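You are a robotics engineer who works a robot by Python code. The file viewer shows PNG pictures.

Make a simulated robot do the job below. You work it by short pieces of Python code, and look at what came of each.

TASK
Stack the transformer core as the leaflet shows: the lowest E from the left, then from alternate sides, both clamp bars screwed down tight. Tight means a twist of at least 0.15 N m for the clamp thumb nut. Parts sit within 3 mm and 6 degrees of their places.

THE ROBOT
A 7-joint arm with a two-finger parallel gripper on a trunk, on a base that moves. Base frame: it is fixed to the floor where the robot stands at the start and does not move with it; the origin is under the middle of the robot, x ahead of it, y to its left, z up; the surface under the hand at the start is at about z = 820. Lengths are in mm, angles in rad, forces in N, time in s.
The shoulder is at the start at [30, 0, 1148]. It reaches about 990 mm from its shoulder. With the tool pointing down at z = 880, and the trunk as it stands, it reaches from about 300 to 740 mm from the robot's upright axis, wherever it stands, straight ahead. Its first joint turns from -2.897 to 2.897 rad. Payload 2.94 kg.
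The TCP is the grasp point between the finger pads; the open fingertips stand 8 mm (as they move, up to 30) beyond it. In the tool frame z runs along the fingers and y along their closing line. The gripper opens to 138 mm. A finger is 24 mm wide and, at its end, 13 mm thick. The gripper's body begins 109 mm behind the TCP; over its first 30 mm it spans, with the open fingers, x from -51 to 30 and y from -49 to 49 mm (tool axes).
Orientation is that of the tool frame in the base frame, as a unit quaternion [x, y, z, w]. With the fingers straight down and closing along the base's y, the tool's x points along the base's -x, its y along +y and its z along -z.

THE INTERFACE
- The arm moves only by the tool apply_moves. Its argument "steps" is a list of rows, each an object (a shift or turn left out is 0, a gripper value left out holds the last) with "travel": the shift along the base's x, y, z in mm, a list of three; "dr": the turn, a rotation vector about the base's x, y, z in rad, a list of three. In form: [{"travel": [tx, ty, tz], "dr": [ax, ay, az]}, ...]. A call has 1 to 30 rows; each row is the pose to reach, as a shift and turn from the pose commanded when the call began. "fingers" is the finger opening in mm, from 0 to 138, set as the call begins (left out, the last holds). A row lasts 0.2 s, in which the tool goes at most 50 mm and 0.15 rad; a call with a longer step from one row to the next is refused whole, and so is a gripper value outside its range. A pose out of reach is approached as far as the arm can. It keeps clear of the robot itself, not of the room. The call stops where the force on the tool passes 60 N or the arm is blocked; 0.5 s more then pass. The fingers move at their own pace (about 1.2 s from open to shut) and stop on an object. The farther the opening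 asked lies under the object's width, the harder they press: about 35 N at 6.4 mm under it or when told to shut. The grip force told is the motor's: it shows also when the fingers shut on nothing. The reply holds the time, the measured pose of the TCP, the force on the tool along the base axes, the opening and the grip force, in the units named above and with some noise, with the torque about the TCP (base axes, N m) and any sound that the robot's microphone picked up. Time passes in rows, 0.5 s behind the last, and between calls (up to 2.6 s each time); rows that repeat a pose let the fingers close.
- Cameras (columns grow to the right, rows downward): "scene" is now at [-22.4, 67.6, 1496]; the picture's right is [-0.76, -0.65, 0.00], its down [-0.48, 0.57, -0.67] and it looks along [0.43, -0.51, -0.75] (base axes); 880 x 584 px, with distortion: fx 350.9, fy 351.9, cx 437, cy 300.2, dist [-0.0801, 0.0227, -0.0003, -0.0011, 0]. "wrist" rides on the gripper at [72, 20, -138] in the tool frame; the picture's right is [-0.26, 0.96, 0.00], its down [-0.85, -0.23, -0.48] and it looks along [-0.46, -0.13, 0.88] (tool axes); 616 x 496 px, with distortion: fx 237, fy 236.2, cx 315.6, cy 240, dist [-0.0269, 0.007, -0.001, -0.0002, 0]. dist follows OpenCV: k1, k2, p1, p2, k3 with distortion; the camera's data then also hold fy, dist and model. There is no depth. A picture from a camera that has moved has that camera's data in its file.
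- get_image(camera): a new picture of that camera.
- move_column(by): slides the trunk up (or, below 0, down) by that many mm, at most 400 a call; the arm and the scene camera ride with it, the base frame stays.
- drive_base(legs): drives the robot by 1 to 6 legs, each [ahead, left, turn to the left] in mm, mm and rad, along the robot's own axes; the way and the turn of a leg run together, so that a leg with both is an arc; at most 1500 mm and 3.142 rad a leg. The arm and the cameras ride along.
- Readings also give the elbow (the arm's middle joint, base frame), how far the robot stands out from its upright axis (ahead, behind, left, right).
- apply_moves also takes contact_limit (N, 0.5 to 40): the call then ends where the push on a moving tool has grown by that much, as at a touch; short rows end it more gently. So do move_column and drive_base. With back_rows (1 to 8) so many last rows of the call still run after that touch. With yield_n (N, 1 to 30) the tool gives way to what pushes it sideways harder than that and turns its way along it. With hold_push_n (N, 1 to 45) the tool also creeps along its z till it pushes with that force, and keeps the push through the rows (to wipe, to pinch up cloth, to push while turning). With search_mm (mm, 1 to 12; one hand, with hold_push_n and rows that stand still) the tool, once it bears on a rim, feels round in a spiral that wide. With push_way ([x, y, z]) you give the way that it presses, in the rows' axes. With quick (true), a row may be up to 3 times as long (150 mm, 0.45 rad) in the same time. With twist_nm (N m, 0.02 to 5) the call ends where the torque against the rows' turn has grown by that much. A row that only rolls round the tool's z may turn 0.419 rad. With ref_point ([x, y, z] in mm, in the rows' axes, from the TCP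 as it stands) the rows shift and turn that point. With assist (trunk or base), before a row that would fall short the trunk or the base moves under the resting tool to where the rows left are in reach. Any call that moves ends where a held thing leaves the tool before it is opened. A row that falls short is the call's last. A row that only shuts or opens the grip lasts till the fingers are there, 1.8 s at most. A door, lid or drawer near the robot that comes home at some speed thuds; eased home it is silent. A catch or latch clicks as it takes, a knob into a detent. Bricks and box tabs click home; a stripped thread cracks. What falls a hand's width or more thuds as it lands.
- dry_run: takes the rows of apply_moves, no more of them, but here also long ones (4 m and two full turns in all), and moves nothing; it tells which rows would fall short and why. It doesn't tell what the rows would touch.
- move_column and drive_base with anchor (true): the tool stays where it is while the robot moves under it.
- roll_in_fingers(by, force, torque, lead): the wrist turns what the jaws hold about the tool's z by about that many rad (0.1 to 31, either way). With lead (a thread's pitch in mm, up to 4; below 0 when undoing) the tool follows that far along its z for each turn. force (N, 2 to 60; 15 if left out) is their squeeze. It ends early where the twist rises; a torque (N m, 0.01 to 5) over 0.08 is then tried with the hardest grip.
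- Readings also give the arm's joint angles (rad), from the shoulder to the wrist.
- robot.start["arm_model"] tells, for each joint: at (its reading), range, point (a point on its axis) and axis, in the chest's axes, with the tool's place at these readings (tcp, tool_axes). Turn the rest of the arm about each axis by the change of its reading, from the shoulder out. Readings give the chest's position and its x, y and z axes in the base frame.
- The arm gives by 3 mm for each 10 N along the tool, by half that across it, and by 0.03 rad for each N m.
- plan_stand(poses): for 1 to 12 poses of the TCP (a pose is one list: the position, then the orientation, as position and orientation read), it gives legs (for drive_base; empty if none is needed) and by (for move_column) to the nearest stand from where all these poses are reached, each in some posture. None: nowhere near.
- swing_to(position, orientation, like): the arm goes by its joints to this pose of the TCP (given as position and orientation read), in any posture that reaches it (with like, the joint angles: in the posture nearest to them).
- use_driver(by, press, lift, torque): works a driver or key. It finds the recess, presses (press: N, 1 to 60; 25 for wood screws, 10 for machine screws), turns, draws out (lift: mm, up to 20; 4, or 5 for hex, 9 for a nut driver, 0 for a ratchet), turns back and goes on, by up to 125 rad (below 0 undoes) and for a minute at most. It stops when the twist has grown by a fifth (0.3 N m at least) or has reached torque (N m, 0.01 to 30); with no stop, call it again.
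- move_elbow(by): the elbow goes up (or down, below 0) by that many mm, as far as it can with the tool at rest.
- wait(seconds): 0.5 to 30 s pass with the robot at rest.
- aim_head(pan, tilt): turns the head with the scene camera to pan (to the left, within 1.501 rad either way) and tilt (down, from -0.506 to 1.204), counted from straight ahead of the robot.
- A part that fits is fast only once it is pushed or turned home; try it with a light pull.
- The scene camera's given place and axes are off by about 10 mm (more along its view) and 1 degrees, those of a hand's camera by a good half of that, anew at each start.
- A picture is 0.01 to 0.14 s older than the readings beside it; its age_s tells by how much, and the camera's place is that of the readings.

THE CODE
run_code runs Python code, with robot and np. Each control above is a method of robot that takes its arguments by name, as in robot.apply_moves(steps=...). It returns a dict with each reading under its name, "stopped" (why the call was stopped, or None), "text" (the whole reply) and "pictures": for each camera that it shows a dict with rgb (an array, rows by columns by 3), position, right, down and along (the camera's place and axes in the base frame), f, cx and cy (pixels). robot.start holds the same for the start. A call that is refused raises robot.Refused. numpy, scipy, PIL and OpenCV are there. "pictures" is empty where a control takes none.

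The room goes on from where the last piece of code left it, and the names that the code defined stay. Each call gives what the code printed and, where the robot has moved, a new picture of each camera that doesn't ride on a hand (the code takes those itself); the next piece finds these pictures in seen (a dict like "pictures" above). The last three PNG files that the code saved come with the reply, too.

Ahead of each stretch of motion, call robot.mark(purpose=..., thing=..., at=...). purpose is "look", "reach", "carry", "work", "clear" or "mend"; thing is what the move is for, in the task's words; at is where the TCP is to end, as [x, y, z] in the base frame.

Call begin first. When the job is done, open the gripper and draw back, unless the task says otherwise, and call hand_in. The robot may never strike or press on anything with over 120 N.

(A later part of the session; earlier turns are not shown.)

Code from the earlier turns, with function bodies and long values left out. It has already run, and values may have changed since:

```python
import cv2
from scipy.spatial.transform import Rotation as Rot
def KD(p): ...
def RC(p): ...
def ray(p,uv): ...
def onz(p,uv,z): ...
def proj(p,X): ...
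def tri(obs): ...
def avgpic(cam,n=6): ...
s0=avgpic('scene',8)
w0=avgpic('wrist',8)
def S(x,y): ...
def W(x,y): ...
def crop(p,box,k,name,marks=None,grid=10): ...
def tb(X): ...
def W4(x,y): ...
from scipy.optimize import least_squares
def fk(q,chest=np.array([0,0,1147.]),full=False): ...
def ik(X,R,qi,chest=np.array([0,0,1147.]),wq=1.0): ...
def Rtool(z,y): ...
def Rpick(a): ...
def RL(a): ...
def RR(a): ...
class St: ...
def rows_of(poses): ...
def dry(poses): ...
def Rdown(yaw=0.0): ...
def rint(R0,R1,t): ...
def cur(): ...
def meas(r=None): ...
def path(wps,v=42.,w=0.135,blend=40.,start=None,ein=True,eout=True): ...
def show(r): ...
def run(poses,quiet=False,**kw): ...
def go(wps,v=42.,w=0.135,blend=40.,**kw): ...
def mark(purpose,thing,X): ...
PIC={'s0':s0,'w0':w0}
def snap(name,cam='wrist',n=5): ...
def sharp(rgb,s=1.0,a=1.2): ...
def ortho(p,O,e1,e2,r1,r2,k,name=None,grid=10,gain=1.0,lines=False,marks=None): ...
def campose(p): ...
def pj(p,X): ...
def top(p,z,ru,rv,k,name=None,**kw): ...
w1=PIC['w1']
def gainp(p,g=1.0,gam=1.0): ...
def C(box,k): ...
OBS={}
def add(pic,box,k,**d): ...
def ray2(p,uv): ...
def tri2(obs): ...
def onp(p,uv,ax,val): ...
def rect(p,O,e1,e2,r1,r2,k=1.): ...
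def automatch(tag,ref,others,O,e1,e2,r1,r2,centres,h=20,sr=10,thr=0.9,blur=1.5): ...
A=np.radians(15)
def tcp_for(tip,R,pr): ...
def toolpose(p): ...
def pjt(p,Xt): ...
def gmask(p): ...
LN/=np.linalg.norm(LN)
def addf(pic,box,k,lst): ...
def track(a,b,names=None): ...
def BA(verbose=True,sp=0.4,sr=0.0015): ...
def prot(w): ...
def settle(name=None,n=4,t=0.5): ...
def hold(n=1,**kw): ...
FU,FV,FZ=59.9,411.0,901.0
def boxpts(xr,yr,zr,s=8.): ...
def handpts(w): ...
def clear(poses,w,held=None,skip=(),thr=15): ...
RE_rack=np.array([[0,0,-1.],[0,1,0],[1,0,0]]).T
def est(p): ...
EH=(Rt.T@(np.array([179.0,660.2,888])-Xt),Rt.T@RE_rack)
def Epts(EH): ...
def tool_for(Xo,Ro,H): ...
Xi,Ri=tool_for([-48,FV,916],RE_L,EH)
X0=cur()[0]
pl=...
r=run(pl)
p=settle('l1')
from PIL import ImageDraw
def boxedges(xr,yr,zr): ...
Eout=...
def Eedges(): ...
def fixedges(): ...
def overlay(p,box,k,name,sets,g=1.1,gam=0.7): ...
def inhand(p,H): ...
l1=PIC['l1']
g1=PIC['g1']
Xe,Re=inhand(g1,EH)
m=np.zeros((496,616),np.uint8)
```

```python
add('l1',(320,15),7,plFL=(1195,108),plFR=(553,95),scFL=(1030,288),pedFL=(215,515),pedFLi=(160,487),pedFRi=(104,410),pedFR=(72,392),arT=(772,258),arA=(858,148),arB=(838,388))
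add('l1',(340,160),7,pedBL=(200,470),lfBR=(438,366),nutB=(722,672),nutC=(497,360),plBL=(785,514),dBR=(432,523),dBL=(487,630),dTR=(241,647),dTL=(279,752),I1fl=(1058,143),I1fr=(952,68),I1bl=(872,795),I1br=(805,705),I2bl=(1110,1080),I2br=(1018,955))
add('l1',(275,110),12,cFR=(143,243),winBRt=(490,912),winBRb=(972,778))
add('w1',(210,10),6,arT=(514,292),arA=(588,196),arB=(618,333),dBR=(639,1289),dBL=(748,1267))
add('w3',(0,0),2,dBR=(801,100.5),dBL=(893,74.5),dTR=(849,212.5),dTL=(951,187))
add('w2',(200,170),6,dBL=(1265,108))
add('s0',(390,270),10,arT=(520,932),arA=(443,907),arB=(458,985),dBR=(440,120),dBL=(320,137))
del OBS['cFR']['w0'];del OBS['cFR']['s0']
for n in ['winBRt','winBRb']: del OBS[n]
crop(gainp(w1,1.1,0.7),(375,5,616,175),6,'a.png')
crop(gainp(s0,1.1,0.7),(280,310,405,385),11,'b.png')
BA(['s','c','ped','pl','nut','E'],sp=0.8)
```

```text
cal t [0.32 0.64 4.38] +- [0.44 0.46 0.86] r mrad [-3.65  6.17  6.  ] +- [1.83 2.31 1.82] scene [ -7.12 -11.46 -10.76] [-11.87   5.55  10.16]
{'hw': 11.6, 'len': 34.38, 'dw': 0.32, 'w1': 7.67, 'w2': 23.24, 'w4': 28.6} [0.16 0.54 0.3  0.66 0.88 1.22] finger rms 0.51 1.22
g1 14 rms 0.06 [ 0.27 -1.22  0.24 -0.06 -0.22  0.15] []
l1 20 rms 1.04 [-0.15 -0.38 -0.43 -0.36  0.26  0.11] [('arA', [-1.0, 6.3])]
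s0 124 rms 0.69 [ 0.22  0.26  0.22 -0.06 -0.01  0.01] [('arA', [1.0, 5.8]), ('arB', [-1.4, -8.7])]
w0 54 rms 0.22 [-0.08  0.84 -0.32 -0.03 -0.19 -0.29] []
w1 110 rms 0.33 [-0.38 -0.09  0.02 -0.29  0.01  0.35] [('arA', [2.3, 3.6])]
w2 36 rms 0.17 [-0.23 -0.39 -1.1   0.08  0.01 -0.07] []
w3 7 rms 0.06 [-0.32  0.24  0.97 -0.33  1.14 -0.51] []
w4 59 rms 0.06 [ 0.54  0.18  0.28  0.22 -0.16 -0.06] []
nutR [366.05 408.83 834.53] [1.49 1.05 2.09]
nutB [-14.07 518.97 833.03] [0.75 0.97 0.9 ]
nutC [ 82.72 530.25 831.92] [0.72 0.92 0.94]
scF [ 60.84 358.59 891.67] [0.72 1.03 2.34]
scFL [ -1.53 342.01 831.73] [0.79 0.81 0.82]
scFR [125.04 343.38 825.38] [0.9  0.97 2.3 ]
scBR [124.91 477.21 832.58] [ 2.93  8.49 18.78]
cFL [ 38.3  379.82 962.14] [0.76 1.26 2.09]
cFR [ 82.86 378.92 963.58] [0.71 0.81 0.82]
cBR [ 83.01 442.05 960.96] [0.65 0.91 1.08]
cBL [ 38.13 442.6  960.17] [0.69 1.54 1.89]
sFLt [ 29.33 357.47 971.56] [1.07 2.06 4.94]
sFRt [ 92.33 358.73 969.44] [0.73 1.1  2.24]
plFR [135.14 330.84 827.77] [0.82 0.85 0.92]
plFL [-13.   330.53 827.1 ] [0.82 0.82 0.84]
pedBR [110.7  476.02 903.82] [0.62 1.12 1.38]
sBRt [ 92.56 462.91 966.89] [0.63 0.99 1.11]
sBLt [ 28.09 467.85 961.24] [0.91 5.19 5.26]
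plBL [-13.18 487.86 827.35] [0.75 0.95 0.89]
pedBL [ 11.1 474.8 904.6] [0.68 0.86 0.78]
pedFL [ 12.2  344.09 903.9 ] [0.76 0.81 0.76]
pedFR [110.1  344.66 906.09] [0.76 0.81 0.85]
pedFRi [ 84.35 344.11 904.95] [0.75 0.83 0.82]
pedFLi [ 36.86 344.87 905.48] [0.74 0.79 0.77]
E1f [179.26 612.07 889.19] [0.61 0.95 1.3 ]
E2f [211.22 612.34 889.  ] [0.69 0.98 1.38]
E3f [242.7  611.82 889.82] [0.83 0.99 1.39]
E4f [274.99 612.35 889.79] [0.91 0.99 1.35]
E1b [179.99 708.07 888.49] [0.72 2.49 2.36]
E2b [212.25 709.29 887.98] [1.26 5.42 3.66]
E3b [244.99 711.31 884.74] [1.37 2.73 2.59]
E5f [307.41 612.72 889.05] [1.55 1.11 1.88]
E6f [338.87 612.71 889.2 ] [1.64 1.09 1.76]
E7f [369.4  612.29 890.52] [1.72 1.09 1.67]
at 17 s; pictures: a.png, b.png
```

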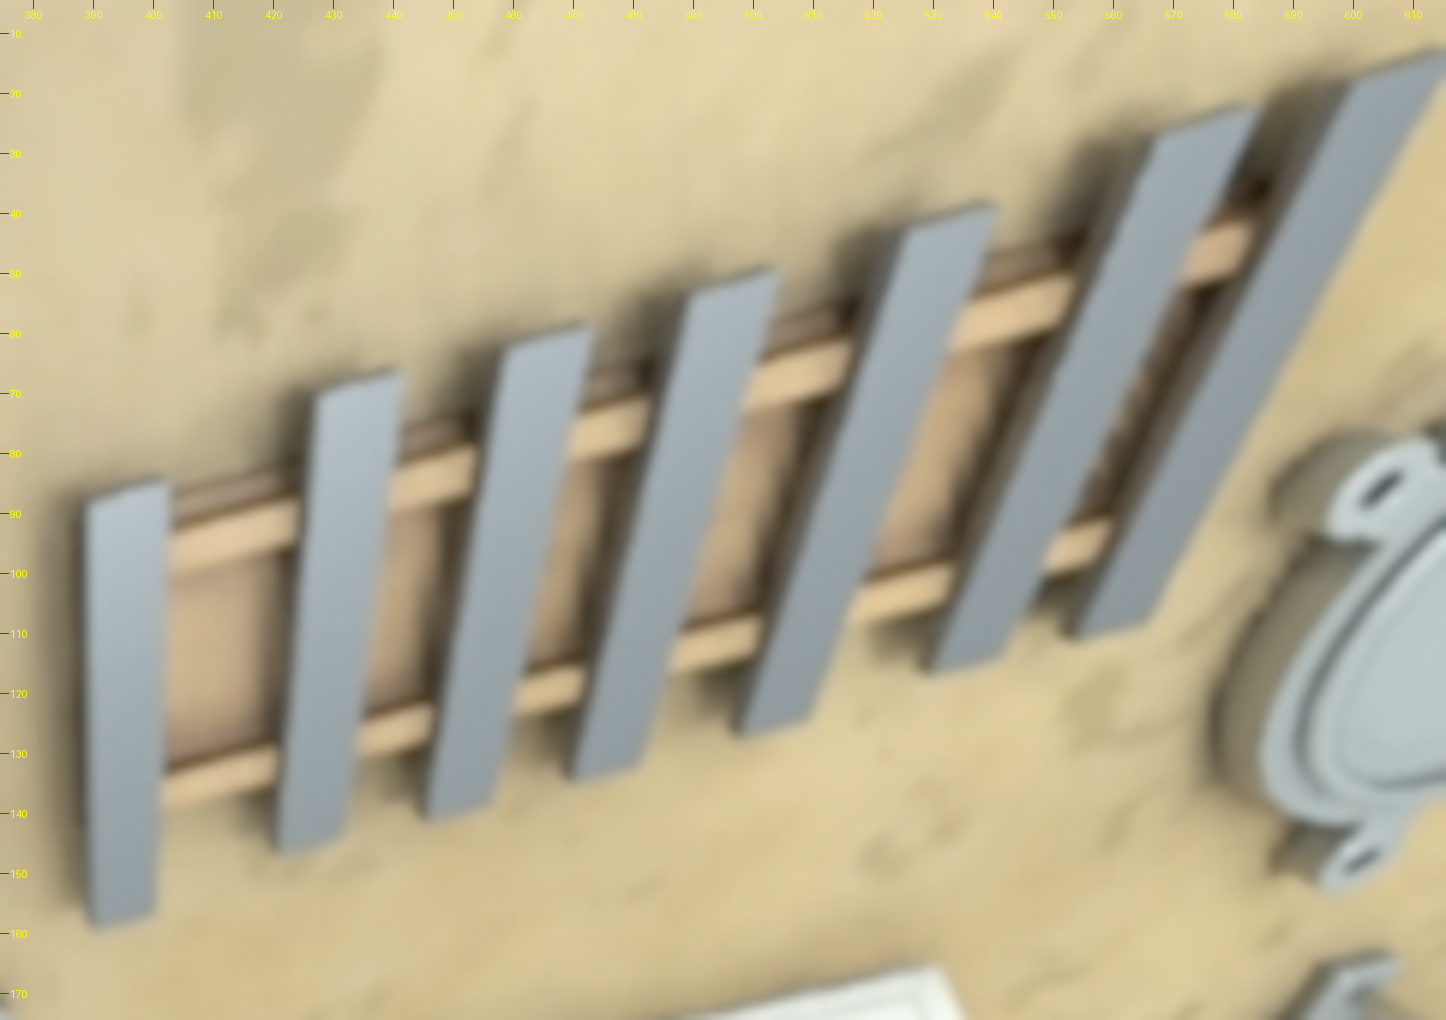

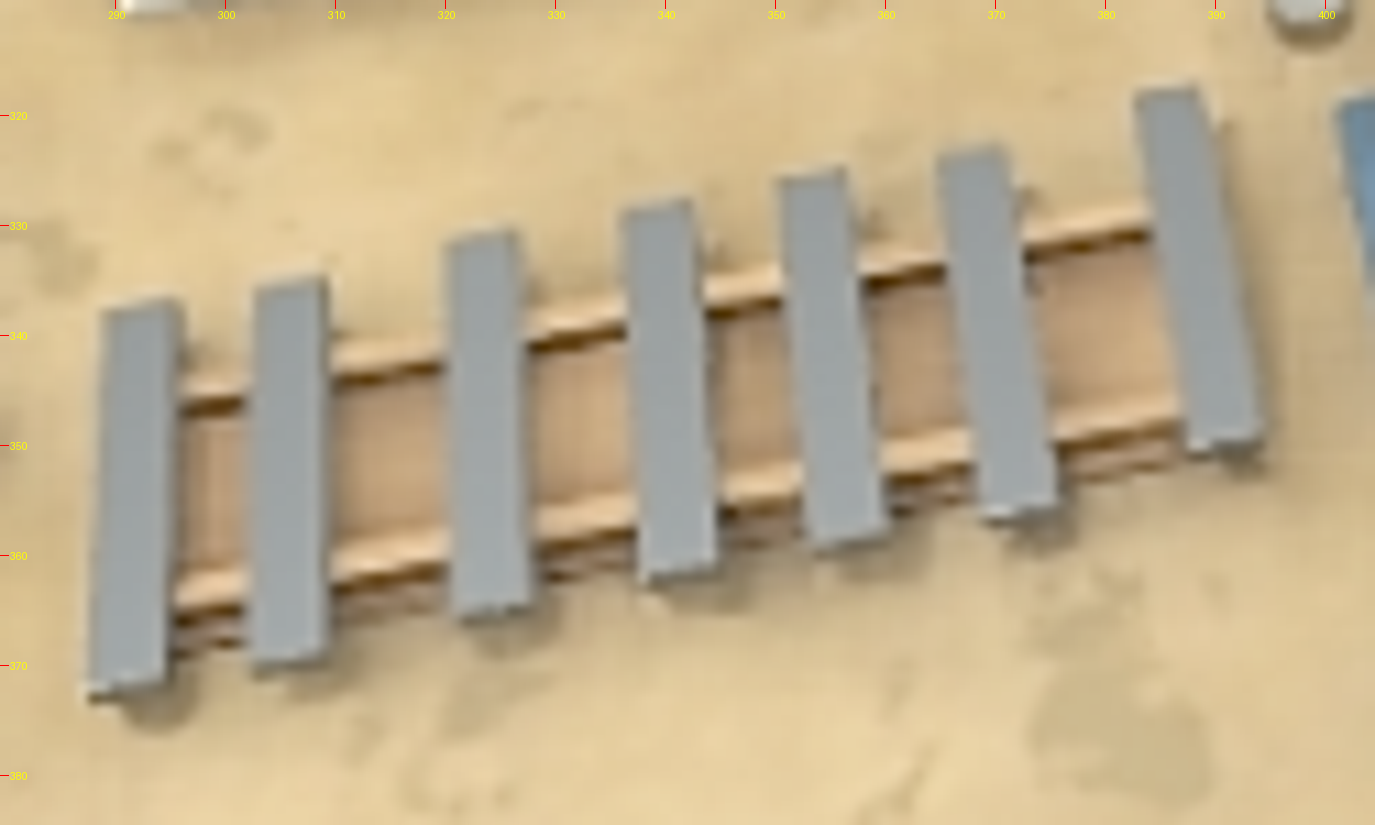

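```python
OBS['arA']['s0'],OBS['arB']['s0']=OBS['arB']['s0'],OBS['arA']['s0']
add('w1',(375,5),6,I1fr=(86,502),I1fl=(169,480),I1br=(91,932),I1bl=(157,915),I2br=(276,857),I2bl=(345,839))
add('s0',(280,310),11,I1fr=(1264,436),I1fl=(1186,446),I1br=(1201,86),I1bl=(1134,93),I2br=(1004,145),I2bl=(936,154))
BA(['s','c','ped','pl','nut','I','ar'],sp=0.8)
from scipy.ndimage import map_coordinates,gaussian_filter1d
def edge_meas(p,a,b,rng=3.,nseg=2,sign=0):
    out=[];a=np.array(a,float);b=np.array(b,float);img=p['rgb'].astype(float)
    for s in range(nseg):
        P0=a+(b-a)*s/nseg;P1=a+(b-a)*(s+1)/nseg
        e=pj(p,[P0,P1]);L=np.linalg.norm(e[1]-e[0]);t=(e[1]-e[0])/L;n=np.array([-t[1],t[0]])
        uv=pj(p,np.linspace(P0,P1,max(3,int(L))));o=np.arange(-rng-1.5,rng+1.51,.125)
        Q=uv[:,None,:]+o[None,:,None]*n
        if Q.min()<0 or Q[...,0].max()>img.shape[1]-1 or Q[...,1].max()>img.shape[0]-1: continue
        pr=np.stack([map_coordinates(img[...,c],[Q[...,1],Q[...,0]],order=1).mean(0) for c in range(3)],-1)
        g=gaussian_filter1d(pr,3.5,axis=0,order=1,mode='nearest')*8;gm=np.linalg.norm(g,axis=1)
        if sign: gm=gm*(np.sign(g.sum(1))==sign)
        ok=np.abs(o)<=rng;pk=[i for i in range(1,len(o)-1) if ok[i] and gm[i]>=gm[i-1] and gm[i]>gm[i+1]]
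        if not pk: continue
        i=max(pk,key=lambda i:gm[i]*np.exp(-o[i]**2/(2*rng**2)))
        d=o[i]+.125*.5*(gm[i-1]-gm[i+1])/(gm[i-1]-2*gm[i]+gm[i+1])
        Pm=(P0+P1)/2;out.append(dict(f=(s+.5)/nseg,uv=pj(p,Pm)[0]+d*n,n=n,d=d,g=gm[i]))
    return out
FU,FV,FZ=60.6,410.5,905.0
def report(p,edges,O,R=np.eye(3),**kw):
    for nm,a,b in edges:
        m=edge_meas(p,O+R@np.array(a,float),O+R@np.array(b,float),**kw);print(nm,[(round(float(x['d']),2),int(x['g'])) for x in m],m[0]['n'] if m else '')
FO_=np.array([FU,FV,FZ])
Ledges=[('flNear',(-22,-31.3,4),(-22,-31.3,44)),('flFar',(-22,31.3,6),(-22,31.3,44)),('winNear',(-22,-16.7,10),(-22,-16.7,40)),('winFar',(-22,16.7,4),(-22,16.7,40)),('winFar2',(22,16.7,6),(22,16.7,40)),('winTop',(-22,-12,44),(-22,12,44)),('shelfOut',(-50,-60,0),(-50,50,0)),('shelfIn',(-24,-62,0),(-24,-40,0)),('flNear2',(22,-31.3,10),(22,-31.3,55))]
report(l1,Ledges,FO_)
Xe,Re=inhand(l1,EH)
overlay(l1,(260,60,400,230),8,'a.png',[(fixedges(),(255,0,0)),(Xe+Eedges()@Re.T,(0,255,0))])
```

```text
cal t [0.14 0.93 3.52] +- [0.44 0.52 0.91] r mrad [-4.65  7.36  7.9 ] +- [1.74 2.3  1.78] scene [ -5.93 -11.23 -10.52] [-10.51   3.73  12.92]
{'hw': 11.61, 'len': 34.35, 'dw': 0.37, 'w1': 6.88, 'w2': 22.36, 'w4': 27.61} [0.17 0.55 0.31 0.92 1.1  1.39] finger rms 0.52 1.17
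g1 14 rms 0.05 [-0.01 -0.98  0.39 -0.03 -0.08  0.11] []
l1 26 rms 0.20 [-0.38 -0.17 -0.6  -0.08  0.18  0.15] []
s0 130 rms 0.13 [-0.03  0.01  0.08 -0.02  0.02 -0.03] []
w0 54 rms 0.20 [ 0.18  0.66 -0.23 -0.06 -0.19 -0.14] []
w1 116 rms 0.15 [-0.51 -0.04 -0.01 -0.17  0.44  0.14] []
w2 36 rms 0.13 [-0.18 -0.92 -1.18  0.44  0.58  0.16] []
w3 7 rms 0.05 [-1.32  0.19  0.85  0.31  0.83 -0.64] []
w4 59 rms 0.06 [ 0.36  0.4   0.35  0.25  0.04 -0.08] []
nutR [366.34 408.95 833.1 ] [1.49 1.05 2.11]
nutB [-14.89 520.38 832.55] [0.74 0.96 0.92]
nutC [ 81.41 531.03 831.56] [0.72 0.93 0.95]
scF [ 60.1  358.07 894.27] [0.7  0.99 2.16]
scFL [ -2.66 342.33 831.39] [0.77 0.8  0.85]
scFR [123.82 343.1  827.57] [0.83 0.93 2.18]
scBR [125.62 472.43 843.58] [ 2.75  7.78 17.12]
cFL [ 37.87 379.48 963.6 ] [0.76 1.28 2.13]
cFR [ 82.55 379.3  963.33] [0.7  0.8  0.86]
cBR [ 82.65 441.37 962.37] [0.63 0.89 1.09]
cBL [ 37.74 442.39 961.44] [0.69 1.52 1.87]
sFLt [ 28.15 359.16 968.06] [0.95 1.46 3.36]
sFRt [ 92.1  359.13 968.77] [0.69 1.01 2.  ]
plFR [134.46 331.22 827.1 ] [0.79 0.83 0.94]
plFL [-14.15 330.82 826.78] [0.82 0.81 0.87]
pedBR [110.   476.15 904.28] [0.61 1.06 1.35]
sBRt [ 92.2  462.18 968.26] [0.62 0.96 1.11]
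sBLt [ 28.25 462.08 968.19] [0.73 3.17 3.22]
plBL [-14.02 489.1  826.86] [0.77 0.96 0.92]
pedBL [ 10.48 475.8  904.44] [0.68 0.86 0.82]
pedFL [ 11.33 344.4  903.62] [0.75 0.81 0.8 ]
pedFR [109.67 344.97 905.58] [0.73 0.79 0.88]
pedFRi [ 83.82 344.46 904.52] [0.73 0.8  0.85]
pedFLi [ 36.1  345.17 905.15] [0.72 0.77 0.81]
arT [ 54.63 344.42 829.25] [0.81 0.83 0.88]
arA [ 38.28 334.42 828.13] [0.79 0.81 0.86]
arB [ 38.23 355.49 828.25] [0.78 0.84 0.87]
I1fl [-59.32 398.33 838.01] [0.78 0.82 0.88]
I1fr [-43.39 398.83 837.95] [0.85 0.93 0.9 ]
I1bl [-58.98 493.78 837.36] [0.76 0.94 0.9 ]
I1br [-43.23 493.66 837.76] [0.75 0.94 0.9 ]
I2bl [-103.23  486.22  837.5 ] [0.8  0.97 0.93]
I2br [-87.49 486.46 837.58] [0.77 0.93 0.91]
flNear [(-0.47, 49), (-0.41, 58)] [-0.28 -0.96]
flFar [(0.09, 31), (0.04, 39)] [-0.25 -0.97]
winNear [(-0.82, 9), (-1.09, 5)] [-0.27 -0.96]
winFar [(0.24, 35), (0.17, 47)] [-0.26 -0.97]
winFar2 [(-0.42, 57), (-0.51, 51)] [-0.27 -0.96]
winTop [(0.56, 40), (0.02, 40)] [-0.96  0.28]
shelfOut [(-0.0, 25), (0.1, 24)] [-0.99  0.14]
shelfIn [(1.15, 33), (-0.22, 22)] [-0.99  0.15]
flNear2 [(-2.34, 26), (-2.32, 26)] [-0.29 -0.96]
at 17 s; pictures: a.png
```

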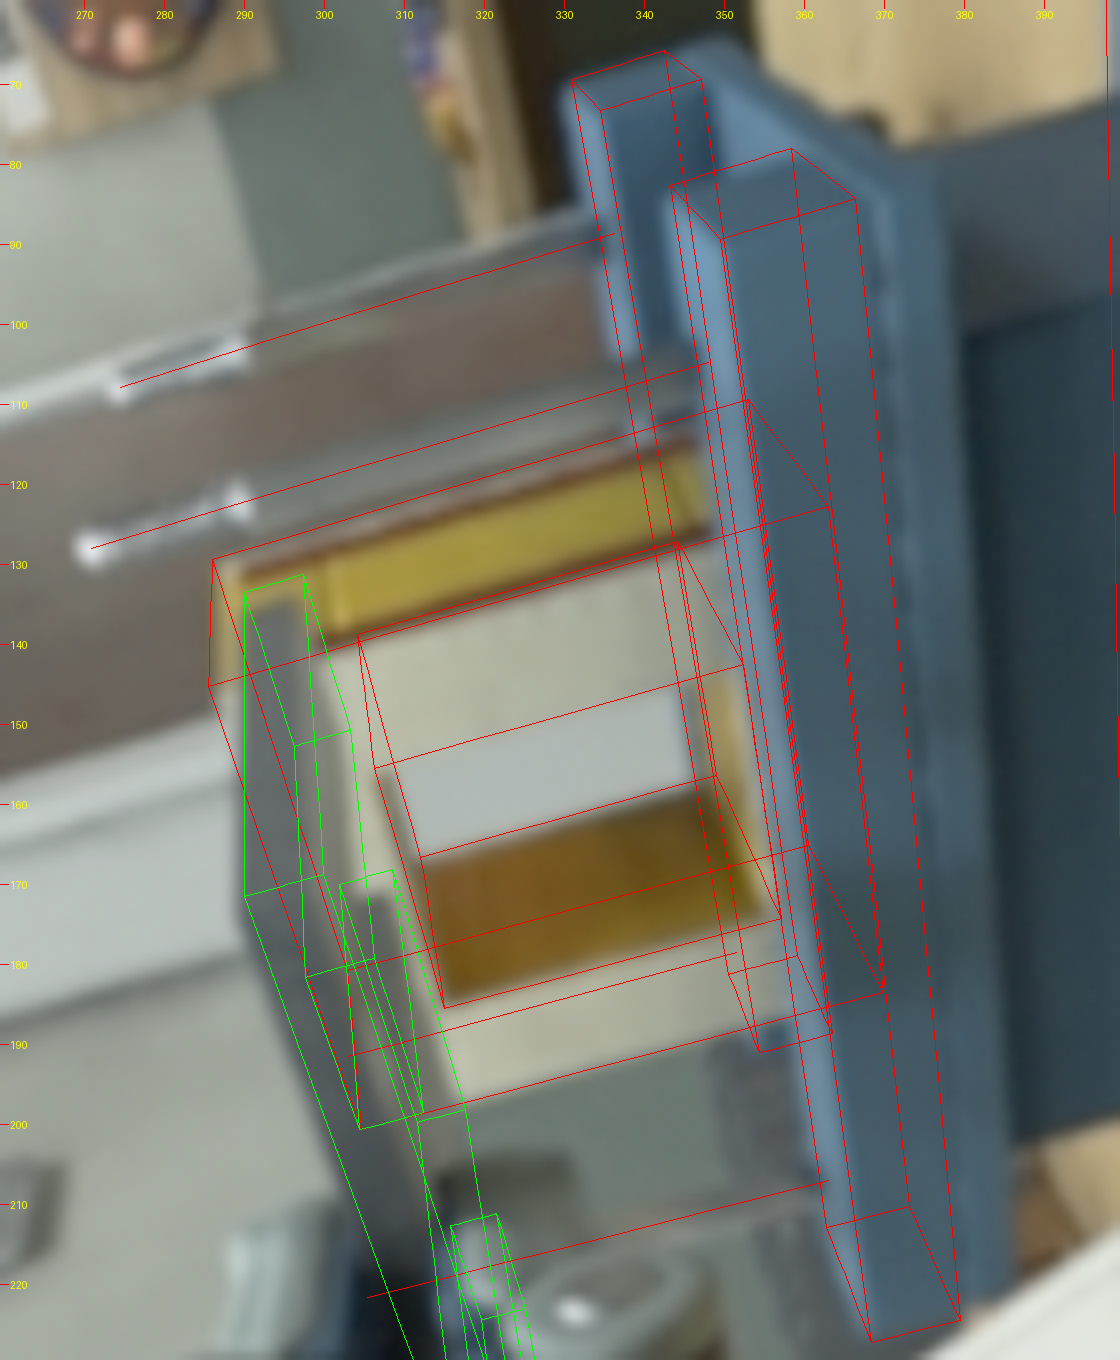

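```python
FU,FV,FZ=60.2,410.7,904.8;FO_=np.array([FU,FV,FZ])
def fitpose(p,edges,O,R,prior,rng=3.,it=3,verbose=True,mask=None,sig=0.3):
    # prior: sd of [tx,ty,tz,rx,ry,rz] in bench axes, about O
    x=np.zeros(6);prior=np.array(prior,float)
    T=lambda x:(O+x[:3],Rot.from_rotvec(x[3:]).as_matrix()@R)
    for k in range(it):
        o,r=T(x);M=[]
        for e in edges:
            nm,a,b=e[:3];a=np.array(a,float);b=np.array(b,float);kw=e[3] if len(e)>3 else {}
            for m in edge_meas(p,o+r@a,o+r@b,rng=rng if k==0 else min(rng,1.6),nseg=kw.get('n',2),sign=kw.get('s',0)):
                if m['g']>kw.get('g',3) and (mask is None or mask[int(m['uv'][1]),int(m['uv'][0])]): M.append((nm,a+(b-a)*m['f'],m['uv'],m['n'],kw.get('w',1.)))
        P=np.array([m[1] for m in M]);UV=np.array([m[2] for m in M]);N=np.array([m[3] for m in M]);Wt=np.array([m[4] for m in M])
        def f(x):
            o,r=T(x);return np.r_[((pj(p,o+P@r.T)-UV)*N).sum(1)/sig*Wt,x/prior]
        s=least_squares(f,x,loss='soft_l1',x_scale=prior);x=s.x
    res=f(x)[:len(M)]*sig/Wt;sd=np.sqrt(np.diag(np.linalg.inv(s.jac.T@s.jac)))
    if verbose:
        print('  d',x[:3],'mrad',x[3:]*1e3,'sd',sd[:3],sd[3:]*1e3,'rms %.2f'%np.sqrt((res**2).mean()))
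        if verbose==2: print('  ',[(m[0],round(float(r),2)) for m,r in zip(M,res)])
    return T(x)
def Eedg(s): # s=+1: camera on the E's -z side (from the left), near side is y=-48
    return [('sideA',(4,-48,3*s),(58,-48,3*s)),('sideB',(4,-48,-3*s),(58,-48,-3*s),{'g':2}),('backA',(0,-45,3*s),(0,-18,3*s)),('corner',(0,-48,-2),(0,-48,2),{'n':1,'g':1.5}),('legIn',(25,-32,-3*s),(58,-32,-3*s),{'g':2}),('tongFar',(64,-12,-3*s),(64,10,-3*s))]
Xt,Rt=est(g1); EH=(Rt.T@(np.array([179.4,660.2,889.2])-Xt),Rt.T@RE_rack)
Xe,Re=inhand(l1,EH);print(Xe)
Xe2,Re2=fitpose(l1,Eedg(1),Xe,Re,[.5,2,1,.02,.03,.004],verbose=2)
Xg,Rg=inhand(g1,EH)
fitpose(g1,Eedg(1)[:4],Xg,Rg,[1,2,.5,.004,.03,.02],verbose=2)
report(l1,[('tip',(64,-48,-2),(64,-48,2)),('tong',(64,-16,-2),(64,-16,2))],Xe2,Re2,nseg=1)
overlay(l1,(275,120,335,225),12,'a.png',[(Xe2+Eedges()@Re2.T,(0,255,0))])
q=dict(g1);q['rgb']=sharp(g1['rgb'],1.0,1.0)
ortho(q,[0,573,823],[1,0,0],LN,(60,130),(165,205),12,'b.png',grid=0)
crop(gainp(seen['scene'],1.1,0.7),(365,275,475,350),12,'c.png')
```

```text
[-52.36 410.41 951.99]
  d [0.06 0.96 0.19] mrad [-7.65 -6.5   0.68] sd [0.5  0.31 0.27] [6.11 3.95 4.06] rms 0.27
   [('sideA', -0.06), ('sideA', -0.72), ('sideB', 0.32), ('sideB', 0.11), ('backA', 0.03), ('backA', 0.07), ('corner', -0.0), ('legIn', 0.1), ('legIn', -0.05), ('tongFar', -0.32), ('tongFar', 0.16)]
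  d [ 0.53  0.39 -0.02] mrad [ 0.34 -4.79  4.5 ] sd [0.41 0.31 0.49] [ 4.    7.56 10.95] rms 0.15
   [('sideA', -0.16), ('sideA', -0.21), ('sideB', 0.06), ('sideB', 0.29), ('backA', -0.03), ('backA', -0.04), ('corner', -0.03)]
tip [(-0.43, 25)] [-0.3  -0.95]
tong [(-0.59, 28)] [-0.28 -0.96]
at 17 s; pictures: a.png, b.png, c.png
```

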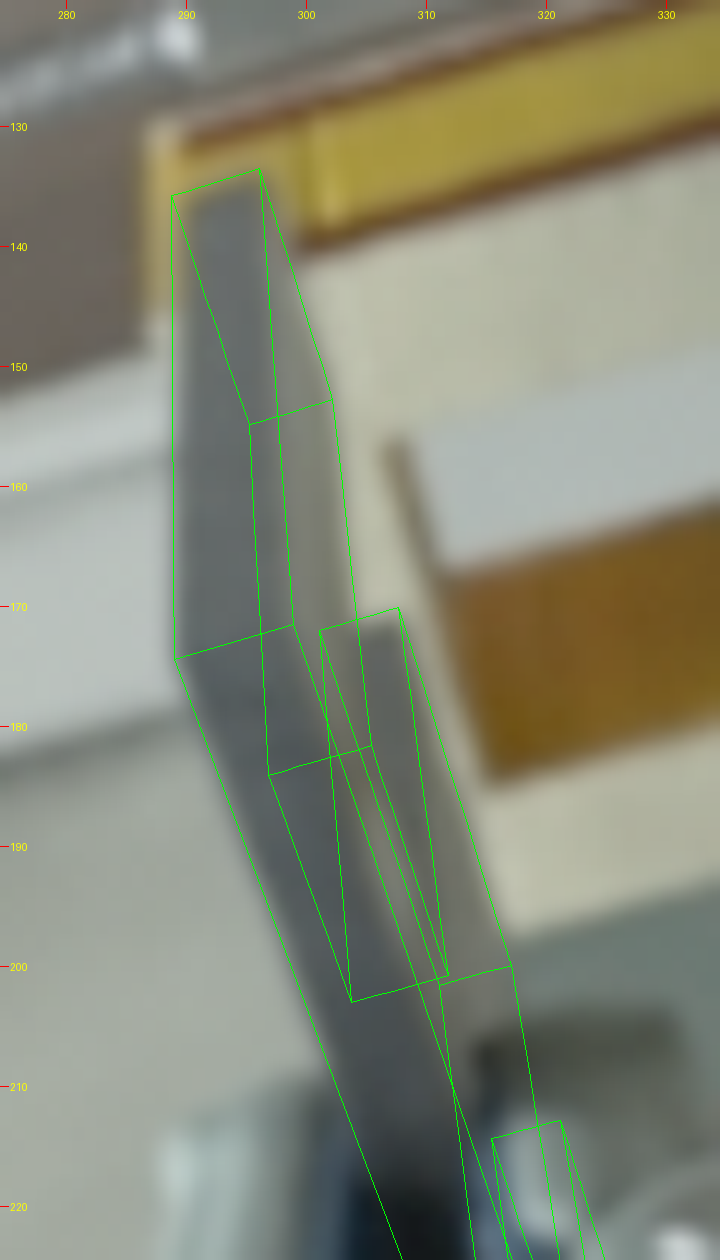

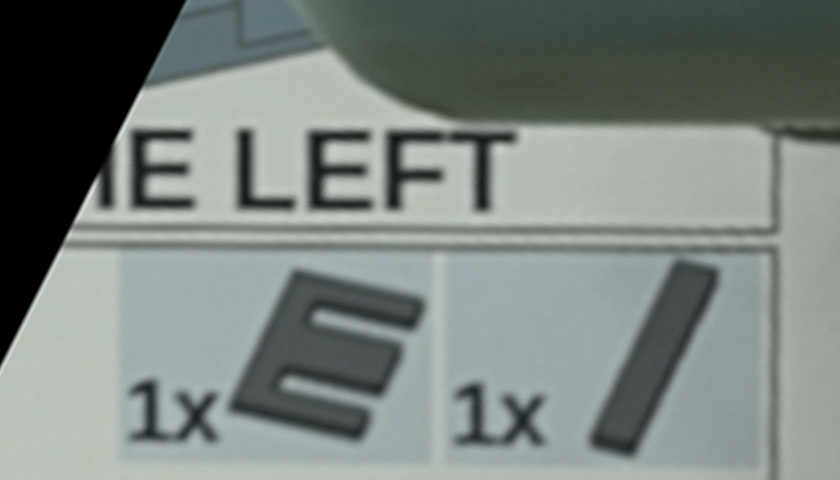

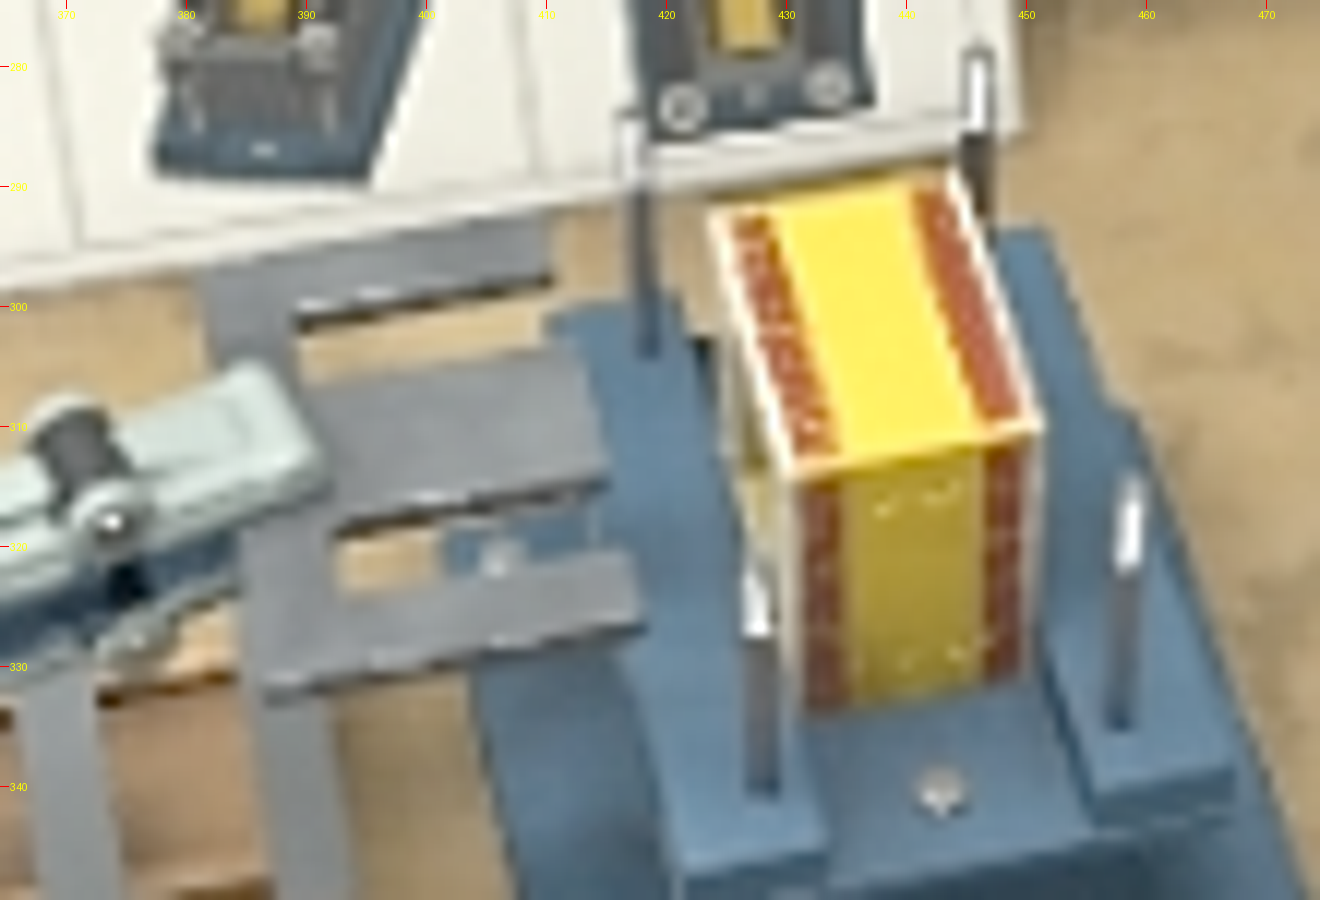

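```python
def Lfix(s): # s=-1: left flange
    return [('flNear',(22*s,-31.3,4),(22*s,-31.3,56),{'n':4}),('flFar',(22*s,31.3,6),(22*s,31.3,56),{'n':4}),('winFar',(22*s,16.7,4),(22*s,16.7,40),{'n':3}),('winFar2',(-22*s,16.7,6),(-22*s,16.7,40),{'n':3}),('winTop',(22*s,-12,44),(22*s,12,44)),('shelfOut',(50*s,-60,0),(50*s,0,0))]
X0,R0=cur()
Xa=X0+[8,-0.9,-27];Xb=X0+[24,-0.9,-28]
mark('carry','first E',Xb)
r=go([(Xa,R0,8),(Xb,R0)],v=20,contact_limit=3)
p=settle('l2')
Xt,Rt=toolpose(l1);EH=(Rt.T@(Xe2+[0,0.2,0]-Xt),Rt.T@Re2)
Xe,Re=inhand(p,EH);print(Xe)
overlay(p,(260,110,370,230),10,'a.png',[(fixedges(),(255,0,0)),(Xe+Eedges()@Re.T,(0,255,0))])
crop(gainp(p,1.1,0.7),(260,110,370,230),10,'b.png')
```

```text
t 18.9 X [-41.75 403.01 924.2 ] dX [-0.53 -0.65  0.25] dR [-0.005, 0.005, 0.0] F [-1.09  3.44 -2.8 ] T [0.   0.08 0.11] open 6.2 grip 34.5 stop None
   | joints allow a turn about the tool's z of: [0.873, -4.363]
l2 tool [-41.39 401.28 923.93] tool-cmd [-0.18 -2.38 -0.02] rot mrad [-4.53  2.52  5.19] read-cmd [-0.05 -0.79 -0.25] F [ 0.67  2.76 -1.3 ] T [-0.04  0.08  0.17] open 6.2 grip 35.1
[-28.36 408.94 923.5 ]
at 19 s; pictures: scene, a.png, b.png
```

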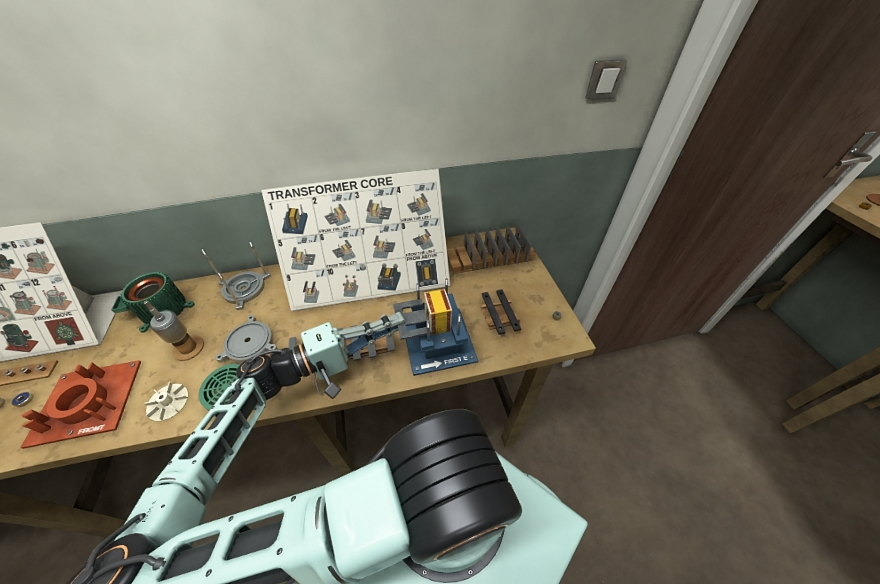

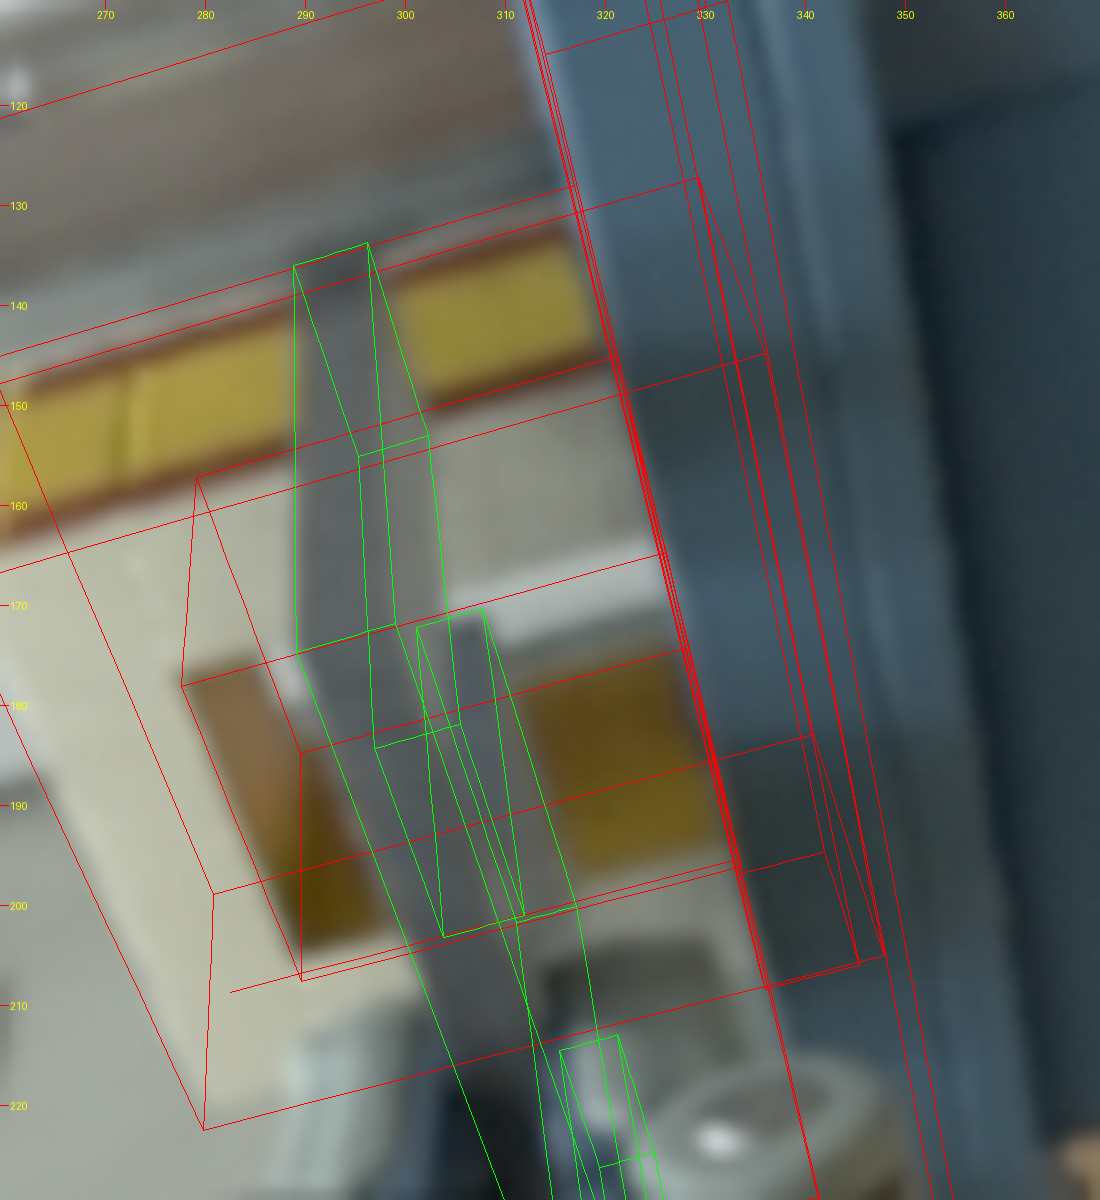

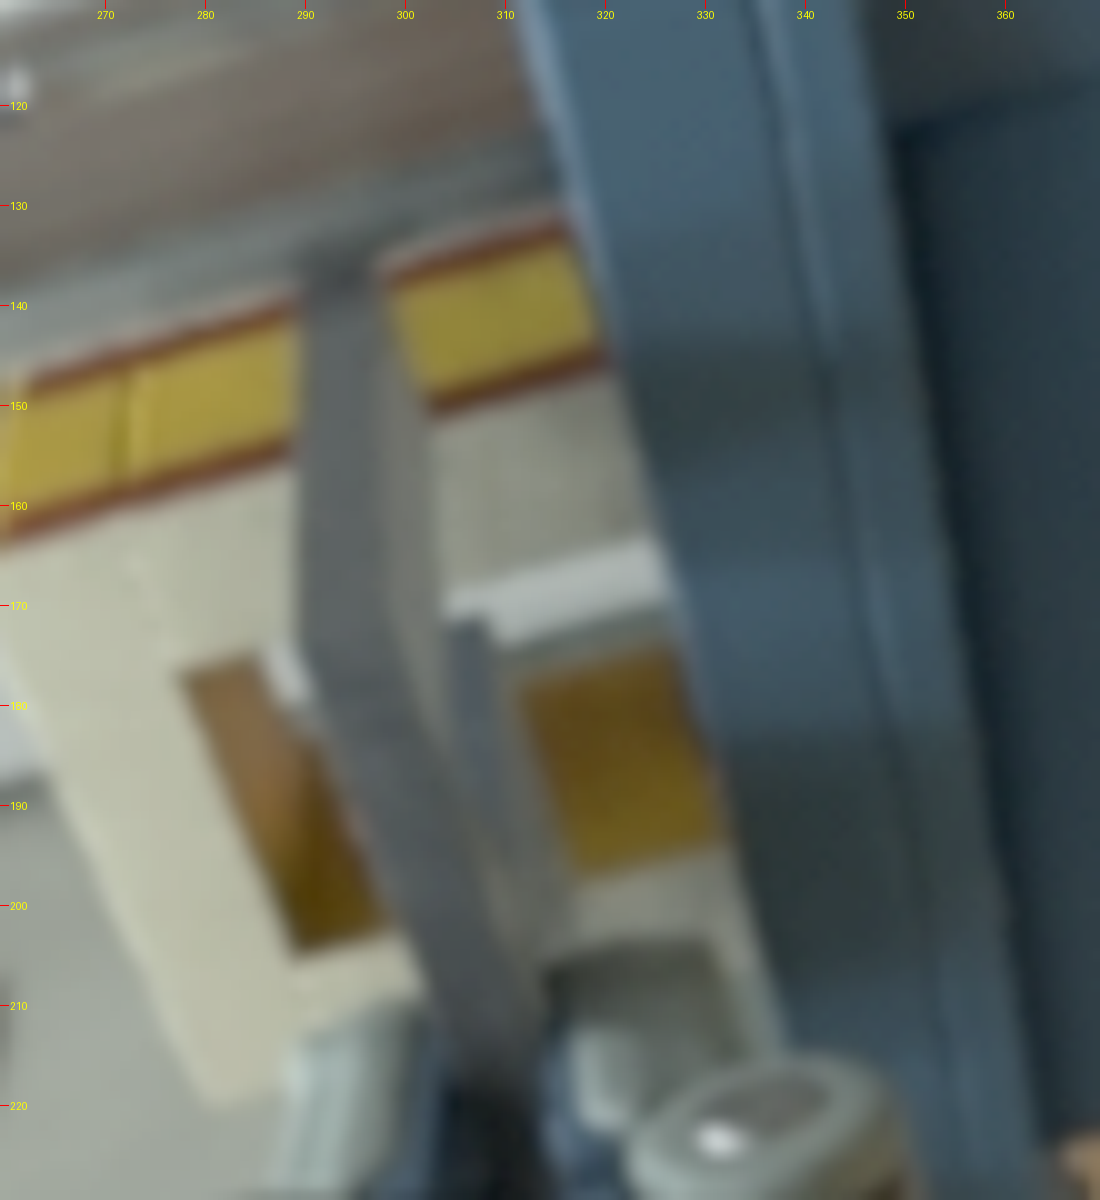

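```python
l2=PIC['l2']
m=np.ones((496,616),np.uint8);cv2.fillPoly(m,[np.array([(286,130),(299,130),(306,152),(311,170),(320,200),(340,200),(345,260),(280,260),(286,208),(298,206),(286,176)])],0)
Fo,Fr=fitpose(l2,Lfix(-1)+[('winNear',(-22,-16.7,1),(-22,-16.7,12),{'n':1})],FO_,np.eye(3),[1,2,1,.002,.002,.002],verbose=2,mask=m)
Xe,Re=inhand(l2,EH)
Xe2,Re2=fitpose(l2,Eedg(1)+[('tong',(64,-16,-2.5),(64,-16,0),{'n':1})],Xe,Re,[.3,1,.5,.01,.01,.01],verbose=2)
print('E origin rel',Fr.T@(Xe2-Fo),'tip',Fr.T@(Xe2+Re2@[64,0,0]-Fo),Rot.from_matrix(Fr.T@Re2).as_rotvec()*1e3)
overlay(l2,(240,100,370,230),9,'a.png',[(Fo+(fixedges()-FO_)@Fr.T,(255,0,0)),(Xe2+Eedges()@Re2.T,(0,255,0))])
s=avgpic('scene',4);crop(gainp(s,1.0,0.8),(385,275,475,350),14,'b.png')
```

```text
d [-0.16 -1.89 -0.2 ] mrad [ 0.45 -0.45  0.48] sd [0.8  0.39 0.19] [1.98 2.02 2.08] rms 0.36
   [('flNear', -0.14), ('flNear', -0.07), ('flNear', 0.11), ('winFar', -0.69), ('winFar2', 0.76), ('winTop', -0.24), ('winTop', -0.02), ('shelfOut', 0.34), ('shelfOut', -0.07), ('winNear', 0.09)]
  d [ 0.02  0.09 -0.08] mrad [-8.25  8.25  4.91] sd [0.3  0.21 0.33] [5.84 5.59 4.07] rms 0.47
   [('sideA', -0.16), ('sideA', -0.22), ('sideB', -0.02), ('backA', -1.32), ('backA', 0.46), ('corner', -0.06), ('legIn', 0.41), ('legIn', 0.37), ('tongFar', 0.19), ('tongFar', 0.08), ('tong', 0.06)]
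E origin rel [-88.37   0.26  18.87] tip [-24.37   0.92  18.57] [-20.82   4.69  10.35]
at 19 s; pictures: a.png, b.png
```

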